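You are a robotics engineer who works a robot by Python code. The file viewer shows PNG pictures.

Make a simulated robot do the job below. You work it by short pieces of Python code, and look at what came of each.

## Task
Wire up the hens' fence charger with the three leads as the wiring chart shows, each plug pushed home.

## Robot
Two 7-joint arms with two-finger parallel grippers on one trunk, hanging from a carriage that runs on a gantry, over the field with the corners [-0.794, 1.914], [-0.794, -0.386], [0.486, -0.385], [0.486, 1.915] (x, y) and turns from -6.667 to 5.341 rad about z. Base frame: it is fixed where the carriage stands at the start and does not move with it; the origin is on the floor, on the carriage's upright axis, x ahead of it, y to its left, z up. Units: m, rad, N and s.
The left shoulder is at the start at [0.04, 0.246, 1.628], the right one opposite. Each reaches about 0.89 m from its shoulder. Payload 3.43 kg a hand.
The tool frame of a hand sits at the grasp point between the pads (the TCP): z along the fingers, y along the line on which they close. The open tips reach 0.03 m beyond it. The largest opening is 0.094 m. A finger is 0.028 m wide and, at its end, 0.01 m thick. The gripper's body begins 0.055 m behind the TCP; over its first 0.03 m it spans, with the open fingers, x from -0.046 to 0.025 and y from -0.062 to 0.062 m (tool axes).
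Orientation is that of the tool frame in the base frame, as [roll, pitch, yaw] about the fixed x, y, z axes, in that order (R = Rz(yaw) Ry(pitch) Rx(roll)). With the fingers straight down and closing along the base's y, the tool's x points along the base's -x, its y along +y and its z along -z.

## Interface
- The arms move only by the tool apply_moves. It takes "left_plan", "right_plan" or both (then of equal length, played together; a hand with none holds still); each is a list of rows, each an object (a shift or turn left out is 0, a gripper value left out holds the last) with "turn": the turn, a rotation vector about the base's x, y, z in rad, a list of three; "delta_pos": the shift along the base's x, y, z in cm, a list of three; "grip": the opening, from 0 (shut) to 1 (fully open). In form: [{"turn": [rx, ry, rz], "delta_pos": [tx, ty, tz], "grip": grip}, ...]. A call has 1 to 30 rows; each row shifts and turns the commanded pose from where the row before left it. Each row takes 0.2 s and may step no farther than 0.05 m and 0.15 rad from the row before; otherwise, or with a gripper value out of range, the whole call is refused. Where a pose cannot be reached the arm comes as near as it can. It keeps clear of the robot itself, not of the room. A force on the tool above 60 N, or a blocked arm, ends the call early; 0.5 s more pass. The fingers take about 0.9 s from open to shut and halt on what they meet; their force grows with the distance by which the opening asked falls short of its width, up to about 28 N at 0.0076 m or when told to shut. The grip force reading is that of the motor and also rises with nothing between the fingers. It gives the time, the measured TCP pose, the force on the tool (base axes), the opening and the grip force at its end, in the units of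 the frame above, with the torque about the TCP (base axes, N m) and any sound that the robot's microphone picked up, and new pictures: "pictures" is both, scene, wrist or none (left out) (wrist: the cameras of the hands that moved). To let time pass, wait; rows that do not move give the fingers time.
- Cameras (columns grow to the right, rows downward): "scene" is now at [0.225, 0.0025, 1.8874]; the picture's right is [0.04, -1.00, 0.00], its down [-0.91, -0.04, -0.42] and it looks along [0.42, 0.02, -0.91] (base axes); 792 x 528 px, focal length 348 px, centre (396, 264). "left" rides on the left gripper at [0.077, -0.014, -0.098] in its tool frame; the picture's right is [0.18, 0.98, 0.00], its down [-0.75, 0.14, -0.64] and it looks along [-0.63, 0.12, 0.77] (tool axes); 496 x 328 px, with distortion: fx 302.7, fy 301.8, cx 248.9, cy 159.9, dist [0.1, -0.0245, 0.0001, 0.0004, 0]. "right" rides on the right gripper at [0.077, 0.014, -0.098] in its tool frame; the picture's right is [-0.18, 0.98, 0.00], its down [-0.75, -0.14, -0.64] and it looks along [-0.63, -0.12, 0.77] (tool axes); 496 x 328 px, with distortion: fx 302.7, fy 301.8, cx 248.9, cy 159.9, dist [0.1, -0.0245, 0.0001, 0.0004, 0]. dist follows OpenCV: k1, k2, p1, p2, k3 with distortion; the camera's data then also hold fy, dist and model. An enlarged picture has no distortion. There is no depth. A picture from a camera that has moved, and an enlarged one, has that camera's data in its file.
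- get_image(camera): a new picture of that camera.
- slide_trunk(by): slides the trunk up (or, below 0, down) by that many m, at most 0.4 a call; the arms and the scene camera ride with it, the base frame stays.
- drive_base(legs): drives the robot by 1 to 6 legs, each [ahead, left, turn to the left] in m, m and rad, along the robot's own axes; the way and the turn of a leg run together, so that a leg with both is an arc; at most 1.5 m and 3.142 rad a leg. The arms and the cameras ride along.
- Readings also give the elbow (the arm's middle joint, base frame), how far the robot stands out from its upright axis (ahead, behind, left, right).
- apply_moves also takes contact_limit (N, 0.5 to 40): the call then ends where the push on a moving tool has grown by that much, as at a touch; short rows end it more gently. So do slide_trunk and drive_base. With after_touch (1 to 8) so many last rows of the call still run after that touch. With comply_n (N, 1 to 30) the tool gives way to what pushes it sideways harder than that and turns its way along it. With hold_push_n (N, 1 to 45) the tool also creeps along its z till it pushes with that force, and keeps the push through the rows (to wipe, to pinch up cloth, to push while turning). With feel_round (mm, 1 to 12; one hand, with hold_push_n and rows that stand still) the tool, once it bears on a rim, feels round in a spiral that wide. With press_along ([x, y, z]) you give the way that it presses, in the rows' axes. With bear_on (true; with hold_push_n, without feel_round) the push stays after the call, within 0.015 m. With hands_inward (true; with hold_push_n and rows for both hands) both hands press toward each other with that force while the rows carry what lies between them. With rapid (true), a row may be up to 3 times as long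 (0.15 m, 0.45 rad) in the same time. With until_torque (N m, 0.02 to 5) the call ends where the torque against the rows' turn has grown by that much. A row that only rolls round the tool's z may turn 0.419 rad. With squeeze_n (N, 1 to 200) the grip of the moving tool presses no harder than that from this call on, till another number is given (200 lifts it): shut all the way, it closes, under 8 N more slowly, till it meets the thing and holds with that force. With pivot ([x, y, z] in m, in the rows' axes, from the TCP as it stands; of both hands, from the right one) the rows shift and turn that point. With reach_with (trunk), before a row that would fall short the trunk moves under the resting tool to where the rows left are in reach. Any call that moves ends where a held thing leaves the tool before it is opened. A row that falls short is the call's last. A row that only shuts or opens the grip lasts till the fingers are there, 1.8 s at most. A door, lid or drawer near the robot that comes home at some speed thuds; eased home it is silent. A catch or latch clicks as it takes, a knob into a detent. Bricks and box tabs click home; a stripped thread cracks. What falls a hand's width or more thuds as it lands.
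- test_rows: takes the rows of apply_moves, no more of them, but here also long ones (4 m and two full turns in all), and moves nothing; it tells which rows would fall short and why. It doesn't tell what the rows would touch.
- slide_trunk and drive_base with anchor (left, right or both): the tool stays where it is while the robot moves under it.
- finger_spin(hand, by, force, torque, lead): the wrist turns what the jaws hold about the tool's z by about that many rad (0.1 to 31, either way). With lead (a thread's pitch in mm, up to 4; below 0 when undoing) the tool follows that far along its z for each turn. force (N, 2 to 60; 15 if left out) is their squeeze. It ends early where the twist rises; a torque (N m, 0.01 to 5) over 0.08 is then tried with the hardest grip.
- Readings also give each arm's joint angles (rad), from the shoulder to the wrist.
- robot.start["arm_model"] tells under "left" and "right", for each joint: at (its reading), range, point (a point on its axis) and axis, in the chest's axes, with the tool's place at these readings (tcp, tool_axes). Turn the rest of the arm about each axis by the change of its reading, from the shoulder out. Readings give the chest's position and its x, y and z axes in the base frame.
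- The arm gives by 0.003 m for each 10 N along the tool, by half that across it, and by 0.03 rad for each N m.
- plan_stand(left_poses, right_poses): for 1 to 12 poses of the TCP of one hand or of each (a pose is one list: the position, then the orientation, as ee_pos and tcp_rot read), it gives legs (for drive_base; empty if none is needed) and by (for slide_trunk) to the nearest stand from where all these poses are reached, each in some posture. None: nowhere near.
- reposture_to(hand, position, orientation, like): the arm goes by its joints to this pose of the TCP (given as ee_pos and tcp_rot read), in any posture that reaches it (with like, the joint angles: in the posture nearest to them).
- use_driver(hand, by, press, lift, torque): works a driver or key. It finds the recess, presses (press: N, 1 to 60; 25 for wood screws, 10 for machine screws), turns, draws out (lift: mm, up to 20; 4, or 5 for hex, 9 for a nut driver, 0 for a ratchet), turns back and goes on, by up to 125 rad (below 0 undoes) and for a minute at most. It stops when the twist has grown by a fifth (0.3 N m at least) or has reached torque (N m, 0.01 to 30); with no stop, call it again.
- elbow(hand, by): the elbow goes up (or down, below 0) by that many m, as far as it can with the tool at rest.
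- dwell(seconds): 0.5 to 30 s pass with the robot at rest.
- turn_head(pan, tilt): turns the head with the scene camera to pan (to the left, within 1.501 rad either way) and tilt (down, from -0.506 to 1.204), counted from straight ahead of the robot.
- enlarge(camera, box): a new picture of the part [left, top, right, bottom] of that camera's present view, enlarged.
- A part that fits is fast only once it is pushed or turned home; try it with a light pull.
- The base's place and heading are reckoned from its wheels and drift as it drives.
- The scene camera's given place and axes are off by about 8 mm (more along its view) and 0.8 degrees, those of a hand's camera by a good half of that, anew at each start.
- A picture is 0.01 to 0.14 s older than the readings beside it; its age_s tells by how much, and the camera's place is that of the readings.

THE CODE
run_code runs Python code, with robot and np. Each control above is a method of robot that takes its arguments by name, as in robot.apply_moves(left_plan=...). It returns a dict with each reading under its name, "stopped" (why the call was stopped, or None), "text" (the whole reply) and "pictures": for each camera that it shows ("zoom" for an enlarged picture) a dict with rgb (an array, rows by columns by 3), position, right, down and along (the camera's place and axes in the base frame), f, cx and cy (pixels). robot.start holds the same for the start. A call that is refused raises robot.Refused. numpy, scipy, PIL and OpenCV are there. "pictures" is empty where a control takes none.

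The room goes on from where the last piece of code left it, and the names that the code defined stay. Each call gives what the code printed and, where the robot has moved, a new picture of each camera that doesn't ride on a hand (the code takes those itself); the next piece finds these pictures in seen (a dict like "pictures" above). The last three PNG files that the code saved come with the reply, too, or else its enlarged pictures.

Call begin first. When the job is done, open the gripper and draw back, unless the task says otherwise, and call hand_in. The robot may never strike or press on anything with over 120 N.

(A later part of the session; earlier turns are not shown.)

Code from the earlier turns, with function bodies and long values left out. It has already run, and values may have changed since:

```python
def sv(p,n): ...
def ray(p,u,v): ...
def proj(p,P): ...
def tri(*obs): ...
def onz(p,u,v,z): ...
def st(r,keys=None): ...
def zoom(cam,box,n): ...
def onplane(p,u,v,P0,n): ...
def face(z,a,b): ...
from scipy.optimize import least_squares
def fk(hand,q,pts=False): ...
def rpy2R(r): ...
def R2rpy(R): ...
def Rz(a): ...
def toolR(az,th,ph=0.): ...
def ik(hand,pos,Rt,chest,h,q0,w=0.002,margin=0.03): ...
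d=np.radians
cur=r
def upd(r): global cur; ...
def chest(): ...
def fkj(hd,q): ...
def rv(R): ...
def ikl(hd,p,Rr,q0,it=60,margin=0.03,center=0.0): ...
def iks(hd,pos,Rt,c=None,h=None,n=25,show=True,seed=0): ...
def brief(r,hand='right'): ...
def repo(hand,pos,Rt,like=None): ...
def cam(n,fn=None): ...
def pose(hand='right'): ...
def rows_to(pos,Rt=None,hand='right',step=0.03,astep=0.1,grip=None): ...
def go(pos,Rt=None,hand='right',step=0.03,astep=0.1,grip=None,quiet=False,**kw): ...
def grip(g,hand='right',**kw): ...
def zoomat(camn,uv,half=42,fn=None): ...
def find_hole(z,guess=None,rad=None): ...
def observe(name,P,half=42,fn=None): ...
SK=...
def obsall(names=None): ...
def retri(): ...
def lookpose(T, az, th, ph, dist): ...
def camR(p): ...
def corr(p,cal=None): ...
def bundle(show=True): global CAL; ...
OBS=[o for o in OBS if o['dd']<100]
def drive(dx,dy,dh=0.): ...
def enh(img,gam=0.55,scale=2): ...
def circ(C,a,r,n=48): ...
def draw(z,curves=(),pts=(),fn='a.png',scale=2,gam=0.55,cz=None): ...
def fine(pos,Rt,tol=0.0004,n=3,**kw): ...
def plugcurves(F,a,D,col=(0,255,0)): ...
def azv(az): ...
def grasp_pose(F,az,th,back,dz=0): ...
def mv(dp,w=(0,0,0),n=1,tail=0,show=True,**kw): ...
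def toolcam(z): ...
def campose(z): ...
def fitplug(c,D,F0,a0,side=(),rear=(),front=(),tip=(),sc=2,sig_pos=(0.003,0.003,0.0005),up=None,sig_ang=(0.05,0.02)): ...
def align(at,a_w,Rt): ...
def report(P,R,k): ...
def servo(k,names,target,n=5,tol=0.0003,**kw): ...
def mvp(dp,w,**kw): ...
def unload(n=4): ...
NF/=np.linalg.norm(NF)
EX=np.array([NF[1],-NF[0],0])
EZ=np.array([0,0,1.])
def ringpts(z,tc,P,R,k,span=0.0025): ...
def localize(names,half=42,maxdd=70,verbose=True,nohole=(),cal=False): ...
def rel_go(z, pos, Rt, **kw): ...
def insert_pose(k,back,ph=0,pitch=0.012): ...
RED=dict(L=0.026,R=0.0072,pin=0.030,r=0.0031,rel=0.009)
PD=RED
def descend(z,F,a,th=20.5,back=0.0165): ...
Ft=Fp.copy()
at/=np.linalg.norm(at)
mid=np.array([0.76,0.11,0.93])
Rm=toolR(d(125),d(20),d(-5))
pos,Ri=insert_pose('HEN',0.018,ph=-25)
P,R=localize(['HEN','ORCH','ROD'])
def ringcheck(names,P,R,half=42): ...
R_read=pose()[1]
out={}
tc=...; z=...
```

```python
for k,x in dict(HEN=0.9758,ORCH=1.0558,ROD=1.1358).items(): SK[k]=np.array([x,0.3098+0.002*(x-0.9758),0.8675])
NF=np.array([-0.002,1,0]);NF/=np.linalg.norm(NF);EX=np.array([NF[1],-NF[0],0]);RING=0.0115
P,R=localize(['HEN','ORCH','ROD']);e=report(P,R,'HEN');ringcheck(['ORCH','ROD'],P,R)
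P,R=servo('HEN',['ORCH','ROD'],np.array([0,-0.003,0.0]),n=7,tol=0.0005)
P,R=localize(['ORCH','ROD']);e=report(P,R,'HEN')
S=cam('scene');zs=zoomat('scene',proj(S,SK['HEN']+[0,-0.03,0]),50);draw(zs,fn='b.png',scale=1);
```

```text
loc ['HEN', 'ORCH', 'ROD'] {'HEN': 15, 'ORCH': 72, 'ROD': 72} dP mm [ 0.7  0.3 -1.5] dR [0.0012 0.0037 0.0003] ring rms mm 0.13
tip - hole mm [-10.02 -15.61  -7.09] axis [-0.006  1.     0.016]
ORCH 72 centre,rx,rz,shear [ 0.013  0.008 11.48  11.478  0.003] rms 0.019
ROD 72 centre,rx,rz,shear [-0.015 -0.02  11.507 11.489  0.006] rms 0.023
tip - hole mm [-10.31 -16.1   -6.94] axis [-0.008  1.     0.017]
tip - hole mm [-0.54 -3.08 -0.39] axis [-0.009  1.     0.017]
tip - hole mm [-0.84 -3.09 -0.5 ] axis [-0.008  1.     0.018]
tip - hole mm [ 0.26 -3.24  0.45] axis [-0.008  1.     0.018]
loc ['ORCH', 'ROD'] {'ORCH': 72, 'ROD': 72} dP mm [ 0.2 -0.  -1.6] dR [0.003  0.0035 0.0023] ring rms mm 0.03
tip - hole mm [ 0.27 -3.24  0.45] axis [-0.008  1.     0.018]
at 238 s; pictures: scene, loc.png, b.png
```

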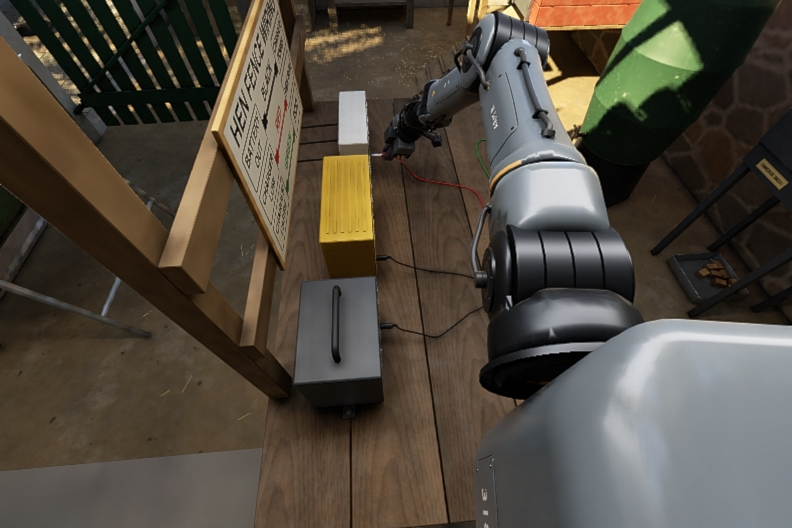

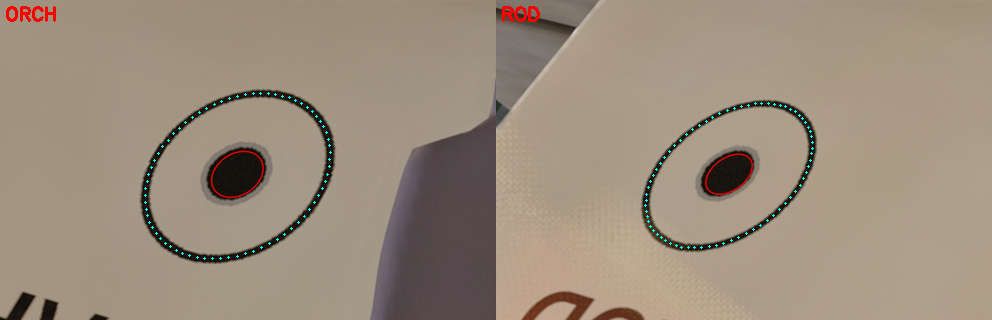

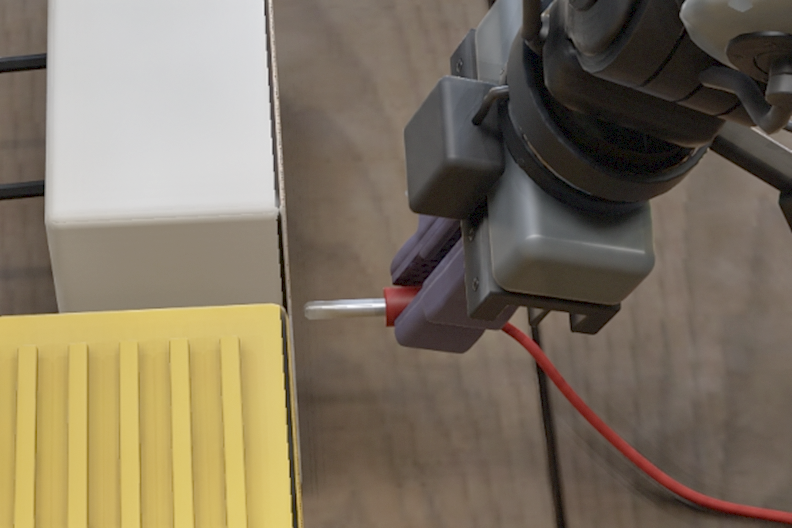

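```python
mvp([0,0,0],[-0.008,0,-0.006],n=1,tail=1,show=False)
P,R=servo('HEN',['ORCH','ROD'],np.array([0.0003,-0.0015,-0.0007]),n=7,tol=0.0005)
r=mv(NF*0.010,n=14,tail=2,contact_limit=6)
P,R=localize(['ORCH','ROD']);e=report(P,R,'HEN')
zs=zoomat('scene',proj(S,SK['HEN']+[0,-0.03,0]),50);draw(zs,fn='b.png',scale=1);
```

```text
tip - hole mm [ 0.61 -3.05 -0.03] axis [0.    1.    0.008]
tip - hole mm [-0.49 -1.24 -0.31] axis [0.001 1.    0.009]
tip - hole mm [ 0.55 -1.32 -0.29] axis [0.001 1.    0.009]
right pos [0.9659, 0.2605, 0.8938] rot [-2.682, 0.332, -1.414] F [-1.6, 0.2, 0.0] T [0.01, 0.01, 0.05] w 0.0127 gf 28.0
   q [-0.059, 1.716, -1.15, 1.044, 0.072, 0.307, 1.375] elbow [0.6333, 0.1166, 1.2997] chest [0.045, 0.1509, 1.2758] t 242.9 ["right joints allow a turn about the tool's z of: [1.745, -4.887]"]
loc ['ORCH', 'ROD'] {'ORCH': 72, 'ROD': 72} dP mm [ 0.7  0.3 -1.7] dR [0.0031 0.0025 0.0029] ring rms mm 0.03
tip - hole mm [ 0.59  8.89 -0.61] axis [-0.001  1.     0.009]
at 243 s; pictures: scene, loc.png, b.png
```

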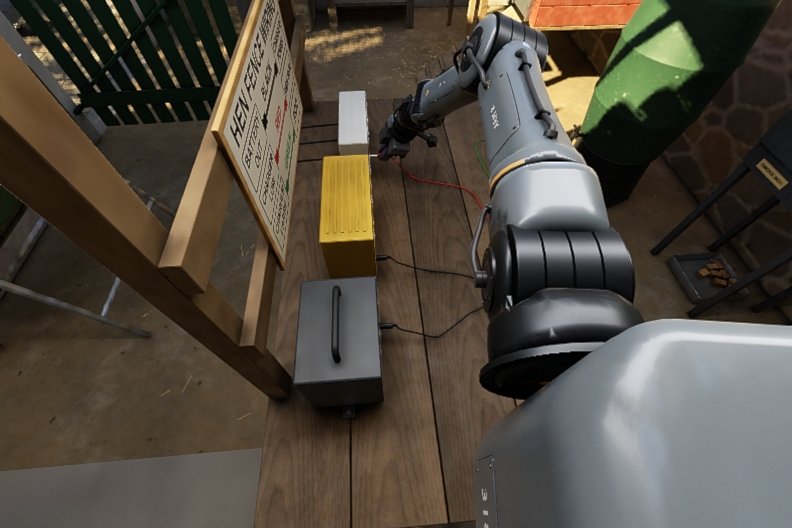

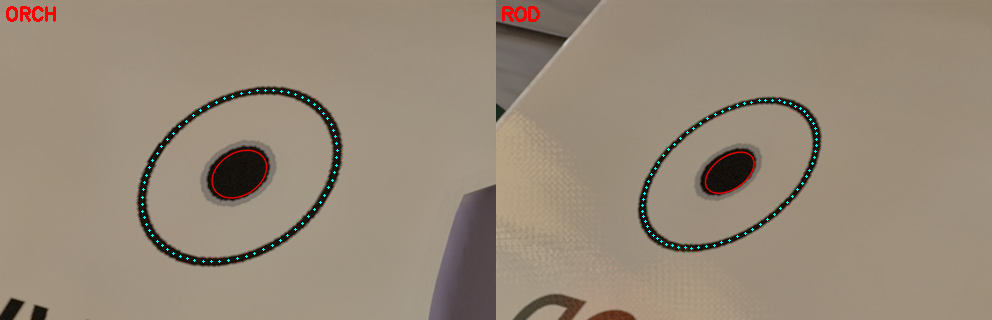

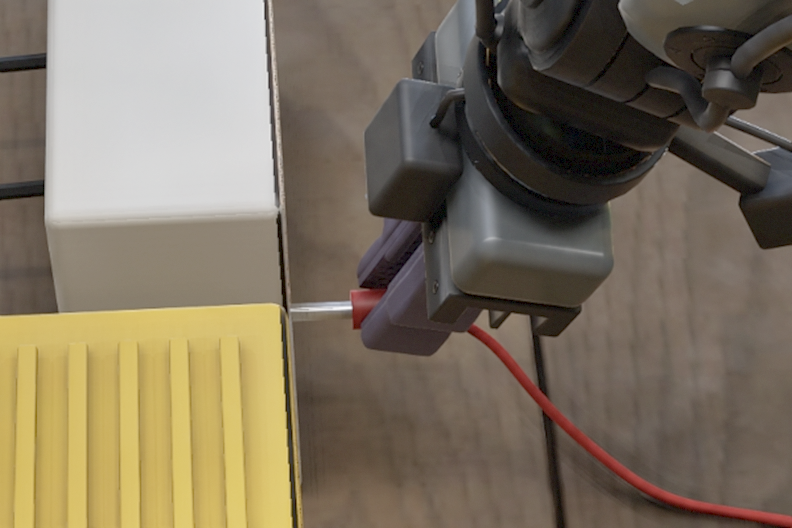

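```python
def push(k,names,step=0.006,nmax=10,fmax=20,dmax=0.036):
    for i in range(nmax):
        F=np.array(cur['right_force']);P0,R0=pose();a=R0@at
        w=np.cross(a,NF+[0,0,0.002])*0.9
        lat=np.array([F[0],0,F[2]]);lat=np.where(abs(lat)>1.5,lat,0)*0.0002
        r=mvp(NF*step+lat,np.clip(w,-0.015,0.015),n=6,tail=3,show=False,contact_limit=12)
        P,R=localize(names,verbose=False);tip=P+R@(Ft+at*PD['pin'])-SK[k]
        heard=[l for l in r['text'].split('\n') if 'heard' in l or 'stopped' in l]
        print(i,'tip',np.round(tip*1000,1),'axis',np.round(R@at,3),'F',r['right_force'],'T',r['right_ft_torque'],'w',r['right_gripper_width'],heard)
        if any('heard' in l for l in heard) or -r['right_force'][1]>fmax or tip[1]>dmax: break
    return P,R
P,R=push('HEN',['ORCH','ROD'])
zs=zoomat('scene',proj(S,SK['HEN']+[0,-0.03,0]),50);draw(zs,fn='b.png',scale=1)
z=zoomat('right',(244,130),60);tc=toolcam(z);draw(z,plugcurves(Ft,at,PD),cz=tc,fn='a.png',gam=0.5);
```

```text
0 tip [ 0.5 12.5 -0.7] axis [-0.    1.    0.01] F [-1.2, -3.9, 3.1] T [0.06, 0.0, 0.03] w 0.0127 []
1 tip [ 0.4 18.7 -0.7] axis [-0.005  1.    -0.004] F [1.0, -3.7, 0.1] T [-0.06, -0.01, -0.08] w 0.0127 []
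2 tip [ 0.6 20.5 -1. ] axis [-0.001  1.     0.003] F [-3.6, -10.4, 4.9] T [-0.08, 0.06, 0.03] w 0.0127 []
3 tip [ 0.6 24.3 -1.1] axis [-0.003  1.     0.001] F [-0.9, -10.5, 2.0] T [-0.28, 0.0, -0.09] w 0.0127 []
4 tip [ 0.4 31.  -1. ] axis [-0.001  1.     0.004] F [0.5, -11.1, -1.3] T [-0.33, 0.01, -0.16] w 0.0127 ['heard: snap']
at 253 s; pictures: scene, loc.png, b.png, a.png
```

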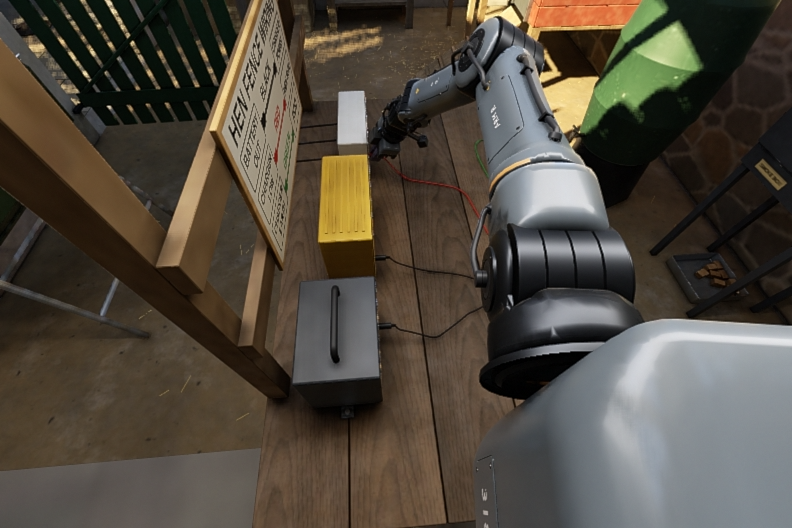

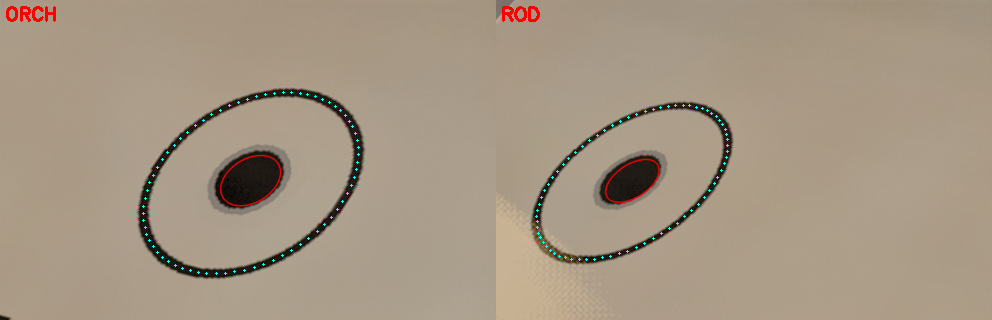

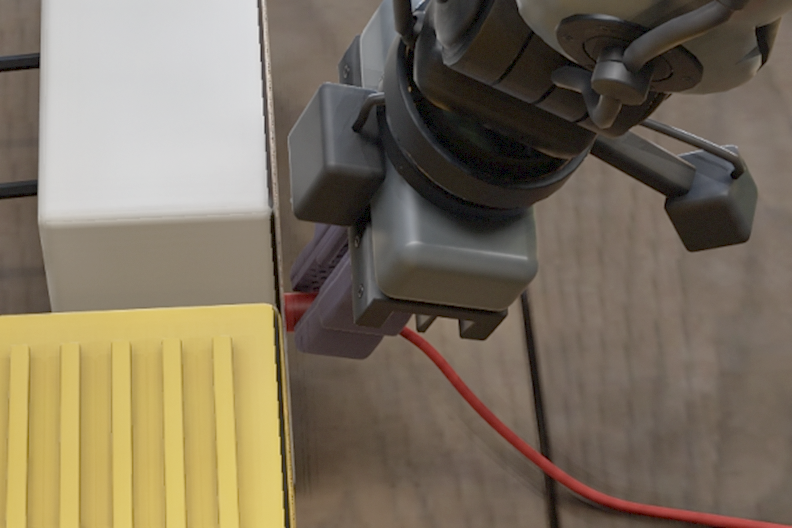

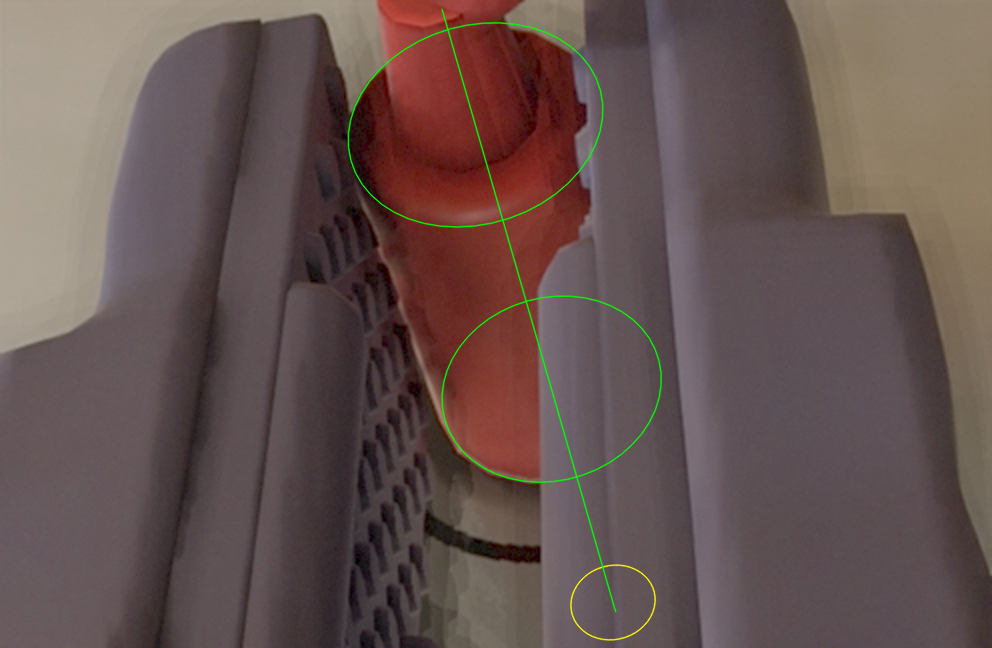

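```python
def seat(k,names,n=2):
    for i in range(n):
        r=mv(NF*0.003,n=4,tail=3,contact_limit=10,show=False)
        P,R=localize(names,verbose=False);tip=P+R@(Ft+at*PD['pin'])-SK[k]
        print('seat tip',np.round(tip*1000,1),'F',r['right_force'],[l for l in r['text'].split('\n') if 'heard' in l or 'stopped' in l])
        if -r['right_force'][1]>19: break
def unload2(n=5):
    for i in range(n):
        F=np.array(cur['right_force'])
        if abs(F[1])<2.5 and np.linalg.norm(F)<4: break
        P0,R0=pose();a=R0@at;w=np.cross(a,NF)
        # as the push falls the hand springs back in pitch; take that out too
        v=R0@Ft;wspring=0.0014*F[1]*np.cross(NF,-R0[:,2])/np.linalg.norm(np.cross(NF,-R0[:,2]))
        mvp([F[0]*0.0002,F[1]*0.00055,F[2]*0.0002],np.clip(w*0.8+wspring*0.6,-0.02,0.02),n=3,tail=3,show=False);print('F',cur['right_force'],cur['right_ft_torque'],np.round(pose()[1]@at,3))
seat('HEN',['ORCH','ROD'])
unload2()
P,R=localize(['ORCH','ROD']);e=report(P,R,'HEN')
grip(0.33)
P0,R0=pose();mv(-R0[:,2]*0.055,n=6)
p=cam('right','r.png');z=zoomat('right',proj(corr(p),SK['HEN']+[0,-0.012,0]),50);draw(z,fn='a.png')
zs=zoomat('scene',proj(S,SK['HEN']+[0,-0.02,0]),40);draw(zs,fn='b.png',scale=1);
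```

```text
seat tip [ 0.5 31.2 -1. ] F [0.6, -12.9, -0.2] []
seat tip [ 0.5 31.3 -1.1] F [-2.0, -18.4, 1.8] []
F [3.3, -2.6, -4.6] [-0.33, -0.02, -0.18] [ 0.001  1.    -0.003]
F [1.5, -2.4, -0.7] [-0.18, -0.03, -0.16] [-0.     1.     0.001]
loc ['ORCH', 'ROD'] {'ORCH': 72, 'ROD': 72} dP mm [ 1.5 -1.  -1. ] dR [0.0056 0.0024 0.0015] ring rms mm 0.03
tip - hole mm [ 0.12 31.25 -0.49] axis [-0.003  1.     0.008]
right pos [0.9656, 0.284, 0.8935] rot [-2.671, 0.338, -1.401] F [-0.5, 0.4, 0.3] T [-0.03, 0.02, 0.02] w 0.0308 gf 0.0
   q [-0.044, 1.693, -1.063, 1.037, -0.019, 0.297, 1.306] elbow [0.6296, 0.1225, 1.2897] chest [0.0438, 0.1508, 1.2757] t 259.6 ["right joints allow a turn about the tool's z of: [1.745, -4.887]"]
right pos [0.9435, 0.2652, 0.9388] rot [-2.671, 0.338, -1.401] F [-0.7, 0.0, -0.7] T [0.05, 0.02, -0.03] w 0.0308 gf 0.0
   q [-0.08, 1.892, -1.213, 1.255, 0.157, 0.244, 1.466] elbow [0.6245, 0.1253, 1.3555] chest [0.0459, 0.1511, 1.2782] t 261.4 ["right joints allow a turn about the tool's z of: [1.92, -5.061]"]
at 261 s; pictures: scene, r.png, a.png, b.png
```

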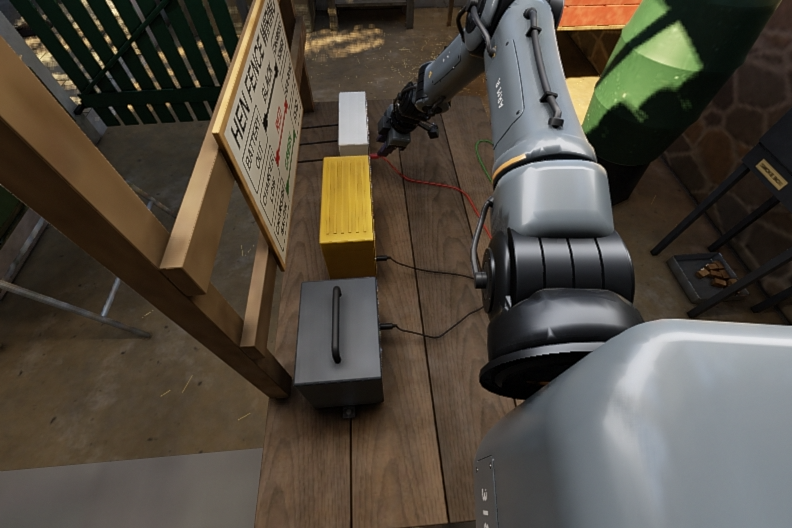

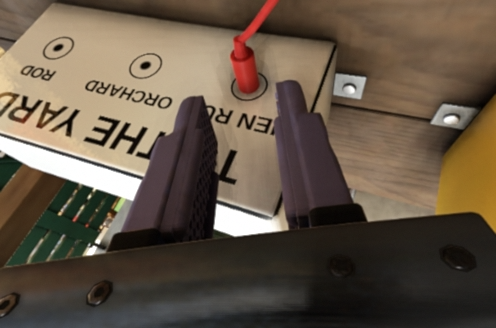

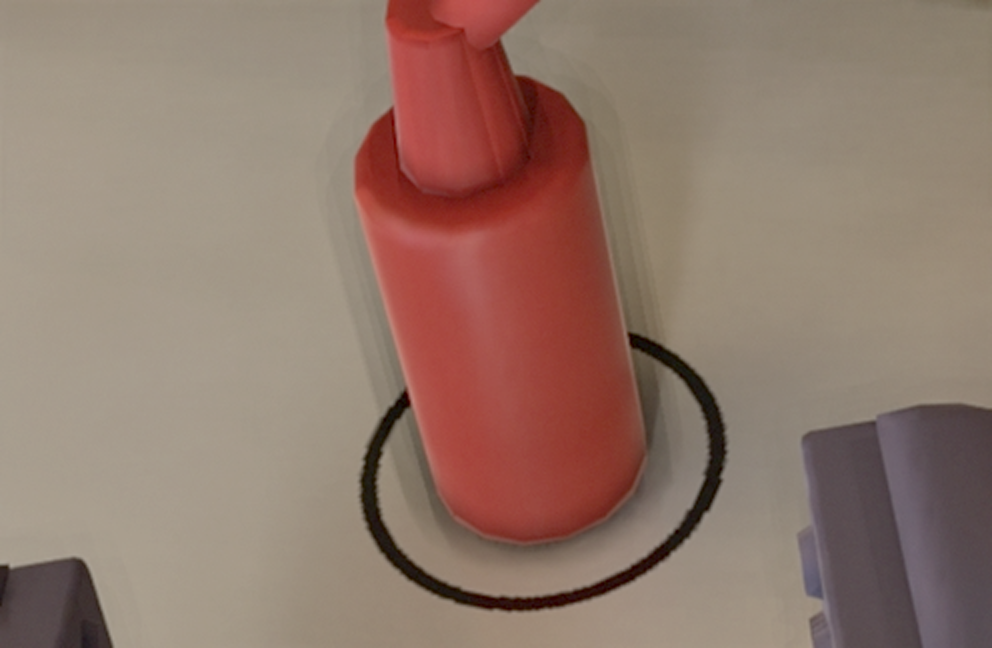

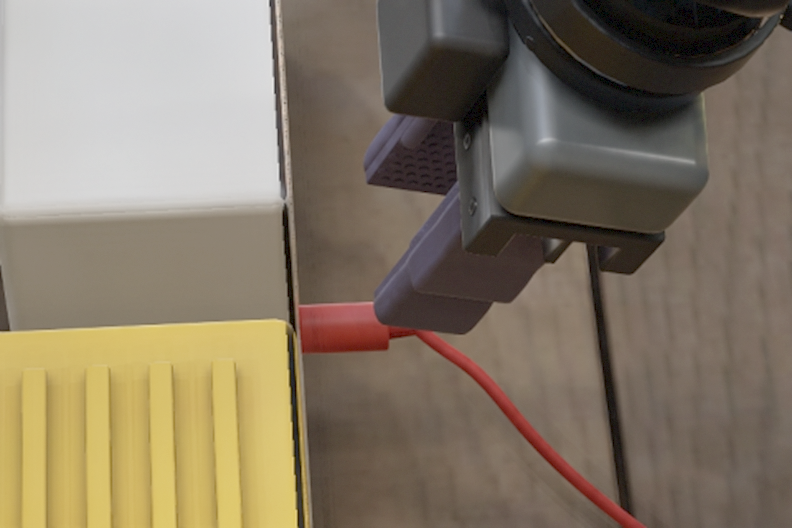

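```python
go([0.85,0.15,1.0],toolR(d(110),d(10),d(-10)),quiet=True,grip=0.9)
T=np.array([0.61,0.0,0.825])
pos,Rt=lookpose(T,180,-10,0,0.17)
print(pos,robot.test_rows(right_plan=rows_to(pos,Rt))['text'])
go(pos,Rt);p1=cam('right');draw(p1,fn='r.png',gam=0.8);
```

```text
[ 0.6912 -0.0195  0.9731] every row is in reach
right pos [0.6929, -0.0189, 0.9717] rot [3.139, -0.174, 0.001] F [0.1, -0.2, 0.3] T [0.02, 0.0, 0.0] w 0.084 gf 0.1
   q [-0.447, 2.192, -1.873, 2.005, 0.735, 0.066, -0.171] elbow [0.5922, 0.1769, 1.4347] chest [0.0456, 0.151, 1.2756] t 266.2 ["right joints allow a turn about the tool's z of: [3.491, -2.967]"]
   err 0.0023 None
at 266 s; pictures: scene, r.png
```

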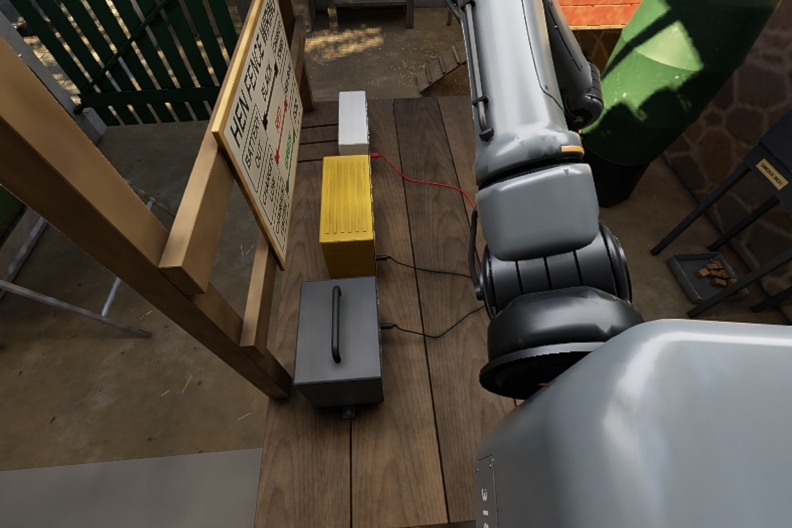

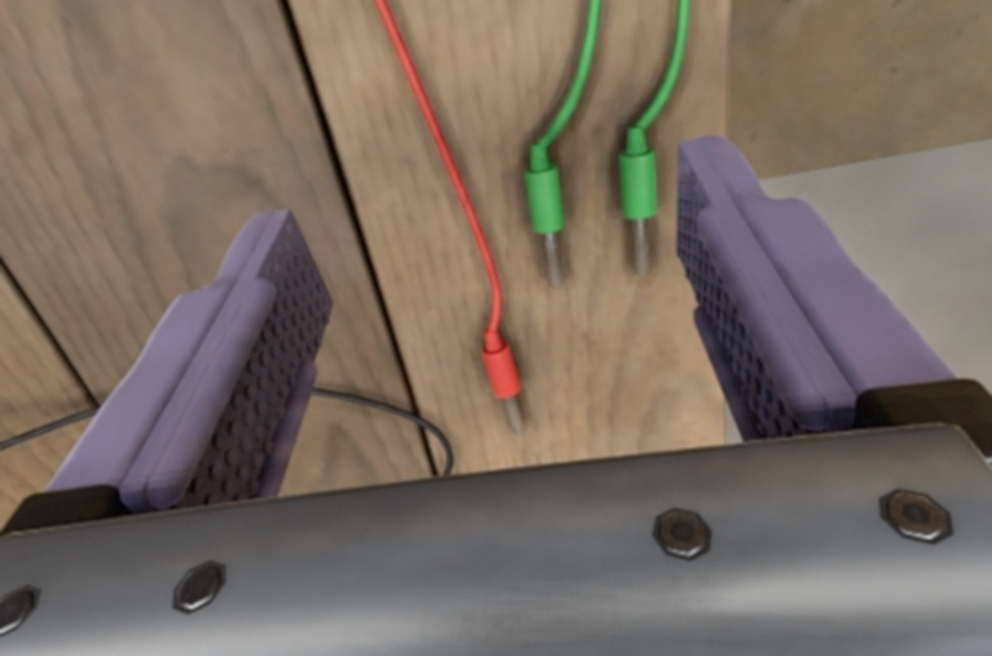

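```python
c=corr(p1)
Fr=onz(c,507/2,392/2,0.8255);tp_=onz(c,517/2,428/2,0.8255);re_=onz(c,496/2,349/2,0.8255);print(Fr,tp_,re_)
for uv in ((548,226),(557,281),(541,172),(640,212),(644,270),(637,156)): print(onz(c,uv[0]/2,uv[1]/2,0.826))
a2=(tp_-re_)/np.linalg.norm(tp_-re_);az2=np.degrees(np.arctan2(a2[1],a2[0]))%360;print(az2)
pos,Rt=grasp_pose(Fr,az2,20.5,0.017,0.03)
print(robot.test_rows(right_plan=rows_to(pos,Rt))['text'])
go(pos+[0,0,0.02],Rt,grip=0.28,quiet=True);go(pos,Rt)
p=cam('right','r.png');z=zoomat('right',proj(corr(p),Fr),75)
draw(z,plugcurves(Fr,a2,RED),cz=corr(z),fn='a.png',gam=0.7);
```

```text
[ 0.566  -0.0006  0.8255] [ 0.5421 -0.0019  0.8255] [0.5925 0.0004 0.8255]
[ 0.6516 -0.0331  0.826 ]
[ 0.6247 -0.0336  0.826 ]
[ 0.6755 -0.0333  0.826 ]
[ 0.6513 -0.0723  0.826 ]
[ 0.6238 -0.0725  0.826 ]
[ 0.6752 -0.0723  0.826 ]
182.59750440015623
every row is in reach
right pos [0.5941, 0.0024, 0.8838] rot [-3.138, 0.362, 0.046] F [0.1, 0.1, -0.1] T [0.0, 0.03, -0.01] w 0.0267 gf 0.1
   q [-0.522, 2.004, -1.602, 1.909, 0.496, 0.443, -0.169] elbow [0.6213, 0.1628, 1.3785] chest [0.0455, 0.1509, 1.2756] t 268.6 ["right joints allow a turn about the tool's z of: [3.316, -2.967]"]
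   err 0.0019 None
at 269 s; pictures: scene, r.png, a.png
```

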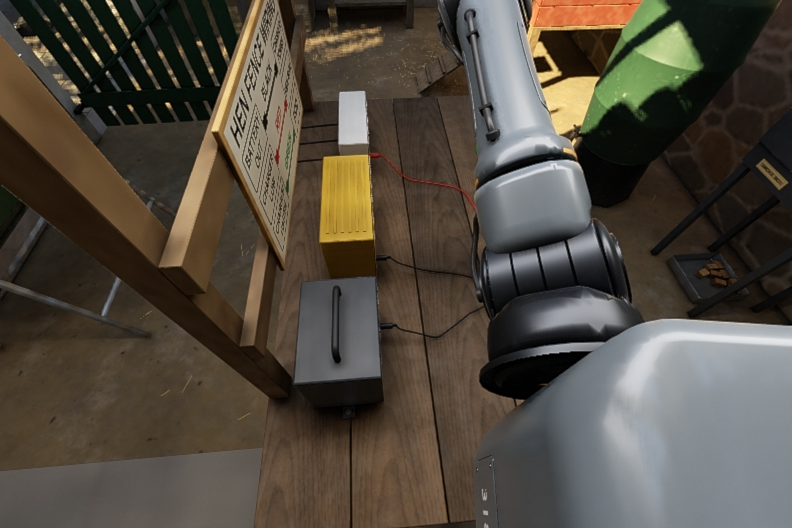

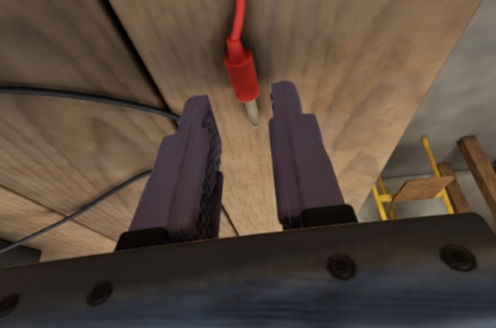

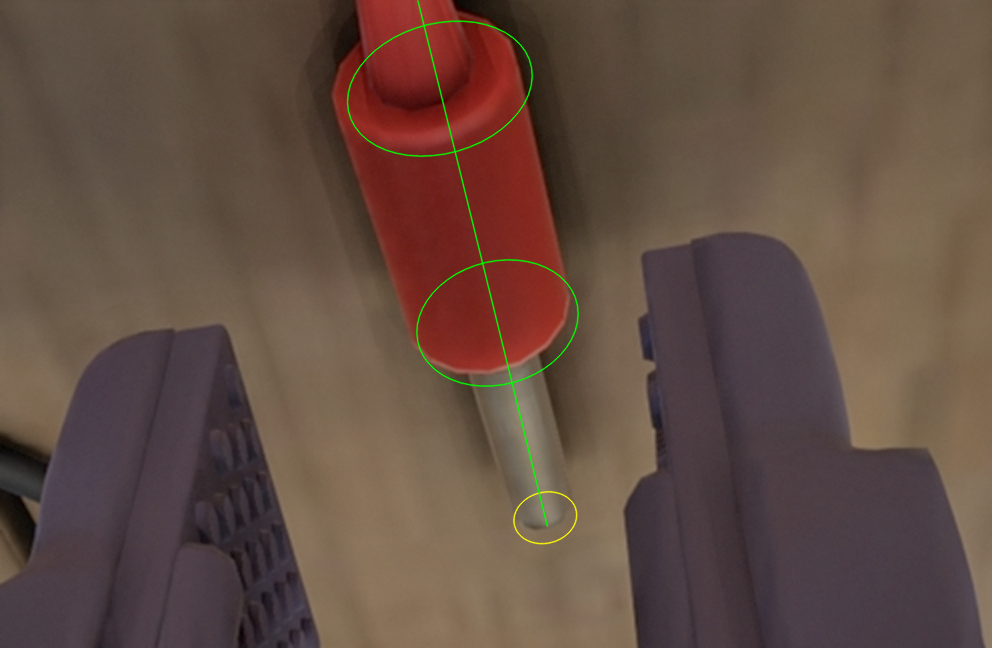

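```python
cz=corr(z)
F2,a2=fitplug(cz,RED,Fr,a2,side=[(348,155),(382,255),(410,330),(528,115),(548,200),(567,285)],rear=[(333,95),(340,65),(460,13),(490,20),(512,42)],front=[(415,345),(440,366),(475,374),(530,360),(565,320)],tip=[(541,508)],sig_pos=(0.005,0.005,0.0005),sig_ang=(0.1,0.01))
print(F2,a2)
z=descend(z,F2,a2)
```

```text
fit [-0.0008 -0.0005 -0.0006  0.0148 -0.0086] res [ 0.17  0.1  -0.16 -0.08  0.01  0.04 -0.06 -0.05 -0.23  0.05  0.04 -0.08
 -0.16 -0.12 -0.01 -0.04 -0.01 -0.1   0.01]
[ 0.5669 -0.      0.8249] [-0.9982 -0.0601 -0.0086]
right pos [0.5926, 0.0007, 0.8579] rot [-3.139, 0.354, 0.063] F [0.2, 0.3, -1.2] T [-0.01, -0.02, 0.01] w 0.0267 gf 0.0
   q [-0.52, 1.941, -1.564, 1.873, 0.452, 0.405, -0.188] elbow [0.6254, 0.1504, 1.3569] chest [0.0455, 0.1508, 1.2756] t 270.0 ["right joints allow a turn about the tool's z of: [3.316, -2.967]"]
right pos [0.5936, 0.0002, 0.8532] rot [-3.14, 0.354, 0.063] F [0.0, 0.1, -0.1] T [-0.03, 0.0, 0.01] w 0.0267 gf 0.1
   q [-0.518, 1.93, -1.557, 1.862, 0.445, 0.405, -0.187] elbow [0.6241, 0.1504, 1.357] chest [0.0456, 0.1509, 1.2755] t 271.7 ["right joints allow a turn about the tool's z of: [3.316, -2.967]", "stopped in row 6 (right hand): the force on the tool changed by as much as was asked; the commanded pose now lies on the row's line, as far along as the tool got"]
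right pos [0.5934, -0.0003, 0.8532] rot [-3.14, 0.354, 0.063] F [-0.2, 0.3, 0.9] T [0.02, 0.01, 0.04] w 0.0267 gf 0.0
   q [-0.518, 1.93, -1.557, 1.866, 0.445, 0.401, -0.188] elbow [0.6241, 0.1504, 1.357] chest [0.0456, 0.1509, 1.2756] t 272.4 ["right joints allow a turn about the tool's z of: [3.316, -2.967]"]
corner [0.5949 0.0012 0.8195]
at 272 s; pictures: scene, c.png
```

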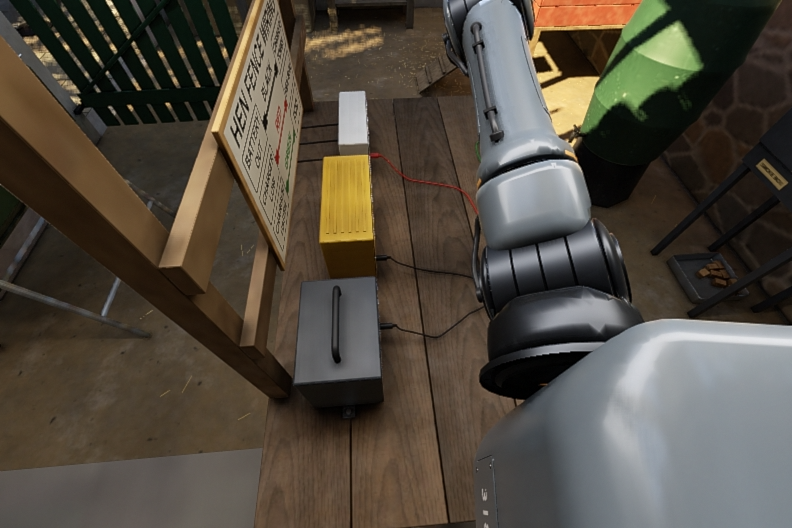

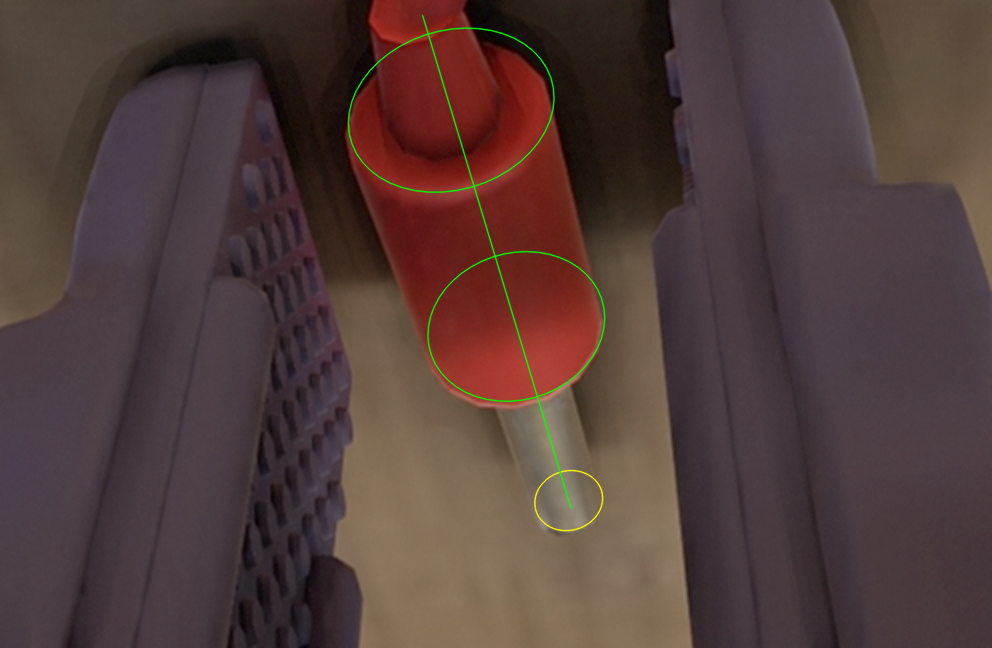

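```python
tc=toolcam(z);Rg=pose()[1]
upt=Rg.T@EZ;upt[1]=0;upt/=np.linalg.norm(upt);at=np.array([upt[2],0,-upt[0]])
A0=np.array([0.014,0.001,0.03])+upt*0.0068;Ft=A0+at*0.029
Fp,ap=fitplug(tc,RED,Ft,at,side=[(365,200),(400,290),(428,360),(560,150),(580,230),(598,305)],rear=[(346,135),(356,95),(485,42),(520,52),(545,80)],front=[(447,392),(475,405),(512,408),(560,393),(595,350)],tip=[(563,510)],up=upt,sig_pos=(0.003,0.002,0.0005),sig_ang=(0.05,0.01))
print(Fp,ap,np.degrees(np.arcsin(ap[2])))
grip(0.0)
mv([0,0,0.05],n=8)
Ft=Fp.copy();Ft[1]=0.001;at=ap.copy();at[1]=0;at/=np.linalg.norm(at)
z=zoomat('right',(244,130),60);tc=toolcam(z);draw(z,plugcurves(Ft,at,RED),cz=tc,fn='a.png',gam=0.5)
pos,Ri=insert_pose('LOW',0.05,ph=0,pitch=0.008)
print(pos,robot.test_rows(right_plan=rows_to(pos,Ri,astep=0.07))['text'])
go([0.66,0.09,0.92],toolR(d(130),d(20)),step=0.012,astep=0.07)
go(pos+[0,0,0.005],Ri,step=0.012,astep=0.07)
pos,Ri=insert_pose('LOW',0.018,ph=0,pitch=0.008);go(pos+Ri[:,1]*0.012,Ri,step=0.01)
P,R=localize(['EARTH','LOW','HIGH']);e=report(P,R,'LOW');p=cam('right','r.png')
```

```text
fit [-0.0008 -0.0019 -0.0007 -0.0061 -0.0083] res [ 0.06 -0.04 -0.18 -0.15 -0.02  0.07 -0.07 -0.03 -0.22  0.06  0.02  0.02
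 -0.09 -0.13 -0.   -0.08 -0.02  0.08 -0.01]
[-0.0146 -0.0009  0.0341] [-0.9351 -0.0061  0.3544] 20.758619622178752
right pos [0.5934, -0.0004, 0.8532] rot [-3.14, 0.354, 0.063] F [0.8, -0.8, -0.4] T [-0.02, 0.02, 0.0] w 0.0123 gf 27.7
   q [-0.518, 1.93, -1.557, 1.864, 0.445, 0.401, -0.188] elbow [0.6241, 0.1504, 1.357] chest [0.0456, 0.1509, 1.2756] t 273.2 ["right joints allow a turn about the tool's z of: [3.316, -2.967]"]
right pos [0.5933, 0.0016, 0.9032] rot [-3.139, 0.354, 0.063] F [0.5, -0.4, -0.4] T [0.02, 0.02, -0.02] w 0.0123 gf 27.9
   q [-0.52, 2.058, -1.632, 1.951, 0.513, 0.45, -0.195] elbow [0.615, 0.1712, 1.3911] chest [0.0456, 0.151, 1.2756] t 275.3 ["right joints allow a turn about the tool's z of: [3.491, -2.967]"]
[0.737  0.2037 0.8937] every row is in reach
right pos [0.6601, 0.0898, 0.9211] rot [3.137, 0.347, -0.873] F [-0.2, 0.7, -0.8] T [0.0, 0.01, -0.01] w 0.0123 gf 28.5
   q [-0.169, 2.114, -1.744, 1.873, 0.578, 0.51, 0.808] elbow [0.5998, 0.1319, 1.4227] chest [0.0456, 0.1509, 1.2756] t 278.5 ["right joints allow a turn about the tool's z of: [2.618, -4.014]"]
   err 0.0011 None
right pos [0.7372, 0.2027, 0.8954] rot [-3.139, 0.373, -1.57] F [-0.2, 0.4, -0.1] T [-0.04, -0.01, 0.01] w 0.0123 gf 27.8
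   q [0.012, 2.049, -1.527, 1.773, 0.335, 0.307, 1.541] elbow [0.6049, 0.1065, 1.4041] chest [0.0456, 0.1508, 1.2758] t 281.3 ["right joints allow a turn about the tool's z of: [1.571, -4.887]"]
   err 0.0035 None
right pos [0.7252, 0.2346, 0.8932] rot [-3.139, 0.371, -1.568] F [-0.1, 0.2, -0.1] T [0.0, 0.03, -0.02] w 0.0123 gf 28.3
   q [0.007, 2.051, -1.431, 1.82, 0.248, 0.258, 1.55] elbow [0.6082, 0.1096, 1.4062] chest [0.0456, 0.151, 1.2758] t 282.5 ["right joints allow a turn about the tool's z of: [1.571, -4.887]"]
   err 0.0012 None
loc ['EARTH', 'LOW', 'HIGH'] {'EARTH': 72, 'LOW': 13, 'HIGH': 51} dP mm [-0.2 -0.3 -1.6] dR [ 0.0063  0.0011 -0.0014] ring rms mm 0.21
tip - hole mm [-12.48 -19.05  -1.88] axis [0.001 1.    0.015]
at 283 s; pictures: scene, a.png, loc.png, r.png
```

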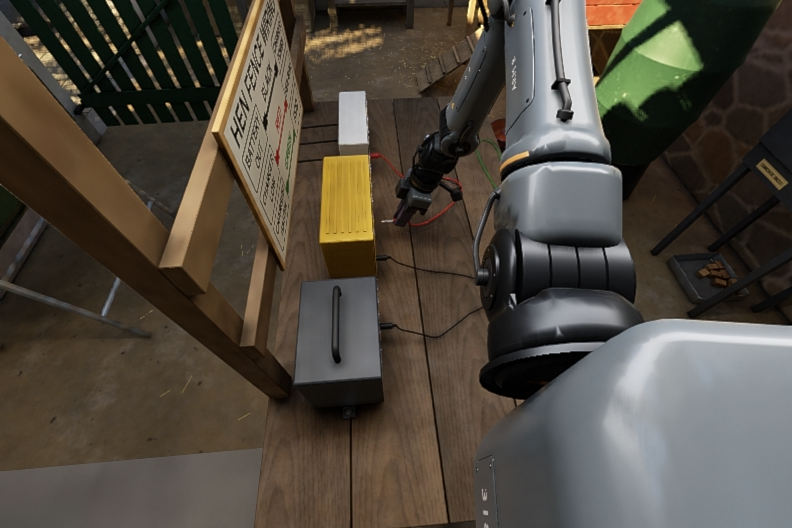

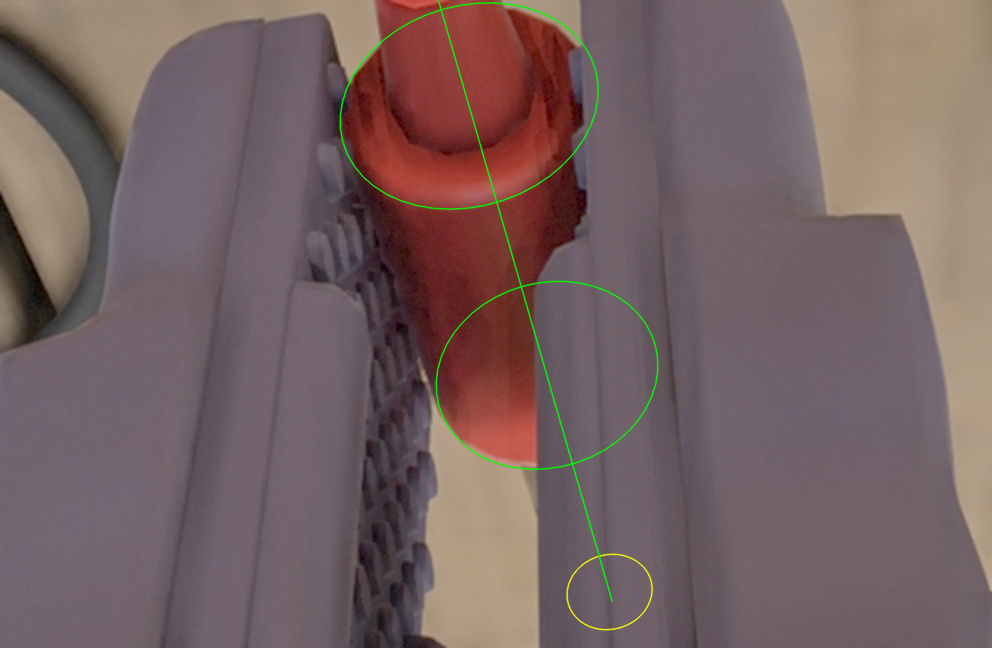

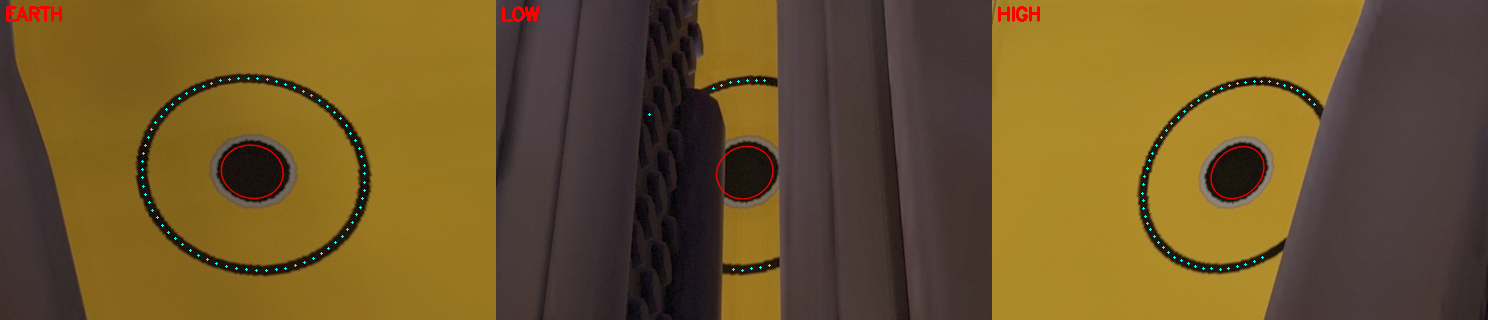

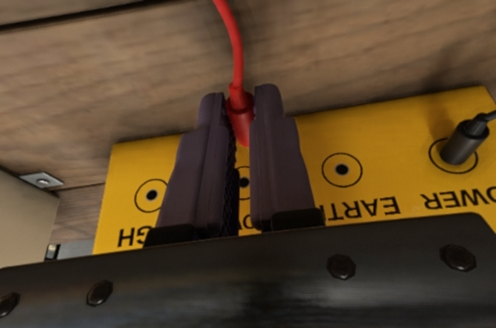

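```python
for k,x in dict(POWER=0.6116,EARTH=0.6736,LOW=0.7356,HIGH=0.7976).items(): SK[k]=np.array([x,0.3092+0.002*(x-0.6116),0.8675])
P,R=localize(['EARTH','HIGH']);e=report(P,R,'LOW')
P,R=servo('LOW',['EARTH','HIGH'],np.array([0.0001,-0.002,-0.0006]),n=8,tol=0.0005)
r=mv(NF*0.010,n=14,tail=2,contact_limit=6)
P,R=localize(['EARTH','HIGH']);e=report(P,R,'LOW')
S=cam('scene');zs=zoomat('scene',proj(S,SK['LOW']+[0,-0.03,0]),60);draw(zs,fn='b.png',scale=1);
```

```text
loc ['EARTH', 'HIGH'] {'EARTH': 72, 'HIGH': 51} dP mm [-0.2  0.  -1.5] dR [ 0.0025  0.0022 -0.002 ] ring rms mm 0.03
tip - hole mm [-12.36 -18.6   -2.01] axis [0.001 1.    0.012]
tip - hole mm [-12.36 -18.6   -2.01] axis [0.001 1.    0.012]
tip - hole mm [ 0.63 -1.98  0.27] axis [0.001 1.    0.013]
tip - hole mm [-0.11 -2.06  0.17] axis [0.001 1.    0.013]
tip - hole mm [-0.12 -0.92 -1.09] axis [0.001 1.    0.013]
tip - hole mm [-0.06 -2.14  0.06] axis [0.001 1.    0.013]
tip - hole mm [-0.25 -1.94 -1.19] axis [0.001 1.    0.013]
tip - hole mm [ 0.85 -3.13 -0.08] axis [0.001 1.    0.014]
tip - hole mm [-0.24 -1.9  -1.38] axis [0.001 1.    0.013]
right pos [0.7384, 0.2619, 0.8949] rot [-3.139, 0.373, -1.568] F [-1.4, -0.1, 0.6] T [0.0, 0.01, 0.01] w 0.0123 gf 27.5
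   q [0.007, 2.032, -1.342, 1.777, 0.168, 0.279, 1.573] elbow [0.6088, 0.1145, 1.3984] chest [0.0456, 0.1509, 1.2758] t 291.8 ["right joints allow a turn about the tool's z of: [1.571, -5.061]"]
loc ['EARTH', 'HIGH'] {'EARTH': 72, 'HIGH': 59} dP mm [-1.  -0.5 -1.8] dR [ 0.0028  0.0033 -0.002 ] ring rms mm 0.03
tip - hole mm [ 0.06  8.11 -0.56] axis [0.001 1.    0.014]
at 292 s; pictures: scene, loc.png, b.png
```

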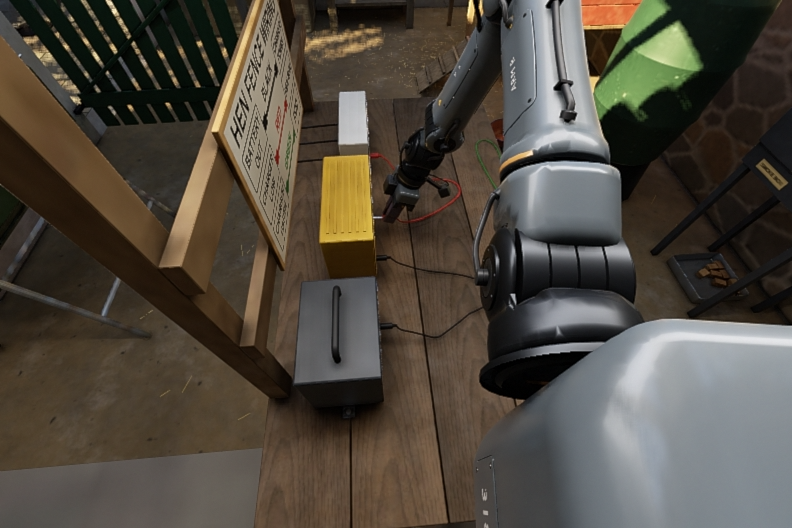

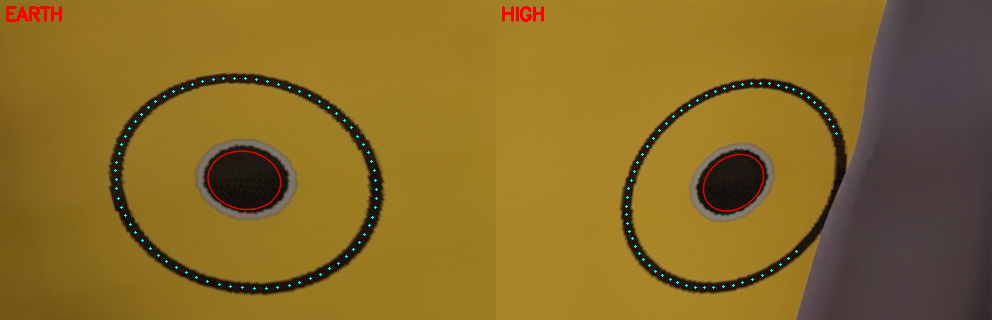

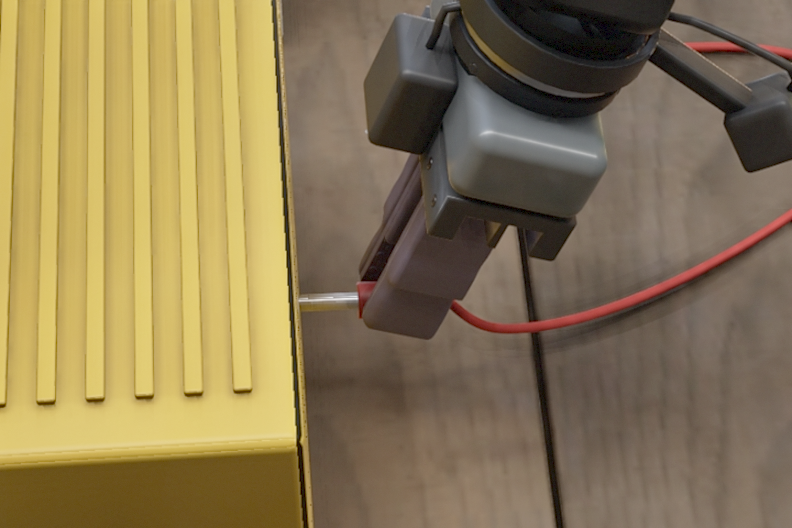

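```python
P,R=push('LOW',['EARTH','HIGH'])
seat('LOW',['EARTH','HIGH'])
zs=zoomat('scene',proj(S,SK['LOW']+[0,-0.02,0]),45);draw(zs,fn='b.png',scale=1)
z=zoomat('right',(244,130),60);tc=toolcam(z);draw(z,plugcurves(Ft,at,PD),cz=tc,fn='a.png',gam=0.5);
```

```text
0 tip [-0.1 12.1 -0.6] axis [ 0.002  1.    -0.002] F [0.0, -2.5, -1.5] T [-0.13, -0.02, 0.01] w 0.0123 []
1 tip [-0.1 18.  -0.7] axis [0.001 1.    0.002] F [-0.3, -3.7, 0.6] T [-0.06, 0.02, 0.0] w 0.0123 []
2 tip [-0.1 19.7 -0.7] axis [-0.001  1.    -0.002] F [-1.7, -9.4, 1.3] T [-0.08, 0.06, 0.08] w 0.0123 []
3 tip [-0.2 25.9 -0.8] axis [-0.002  1.    -0.004] F [-1.6, -8.4, -0.1] T [-0.23, 0.01, 0.07] w 0.0123 []
4 tip [-0.2 30.2 -0.7] axis [-0.001  1.     0.004] F [-1.7, -11.3, 3.3] T [-0.26, 0.0, 0.03] w 0.0123 ['heard: snap']
seat tip [-0.2 30.8 -0.8] F [-1.7, -15.2, 4.5] []
seat tip [-0.2 30.8 -0.9] F [-2.7, -18.4, 5.7] []
at 305 s; pictures: scene, loc.png, b.png, a.png
```

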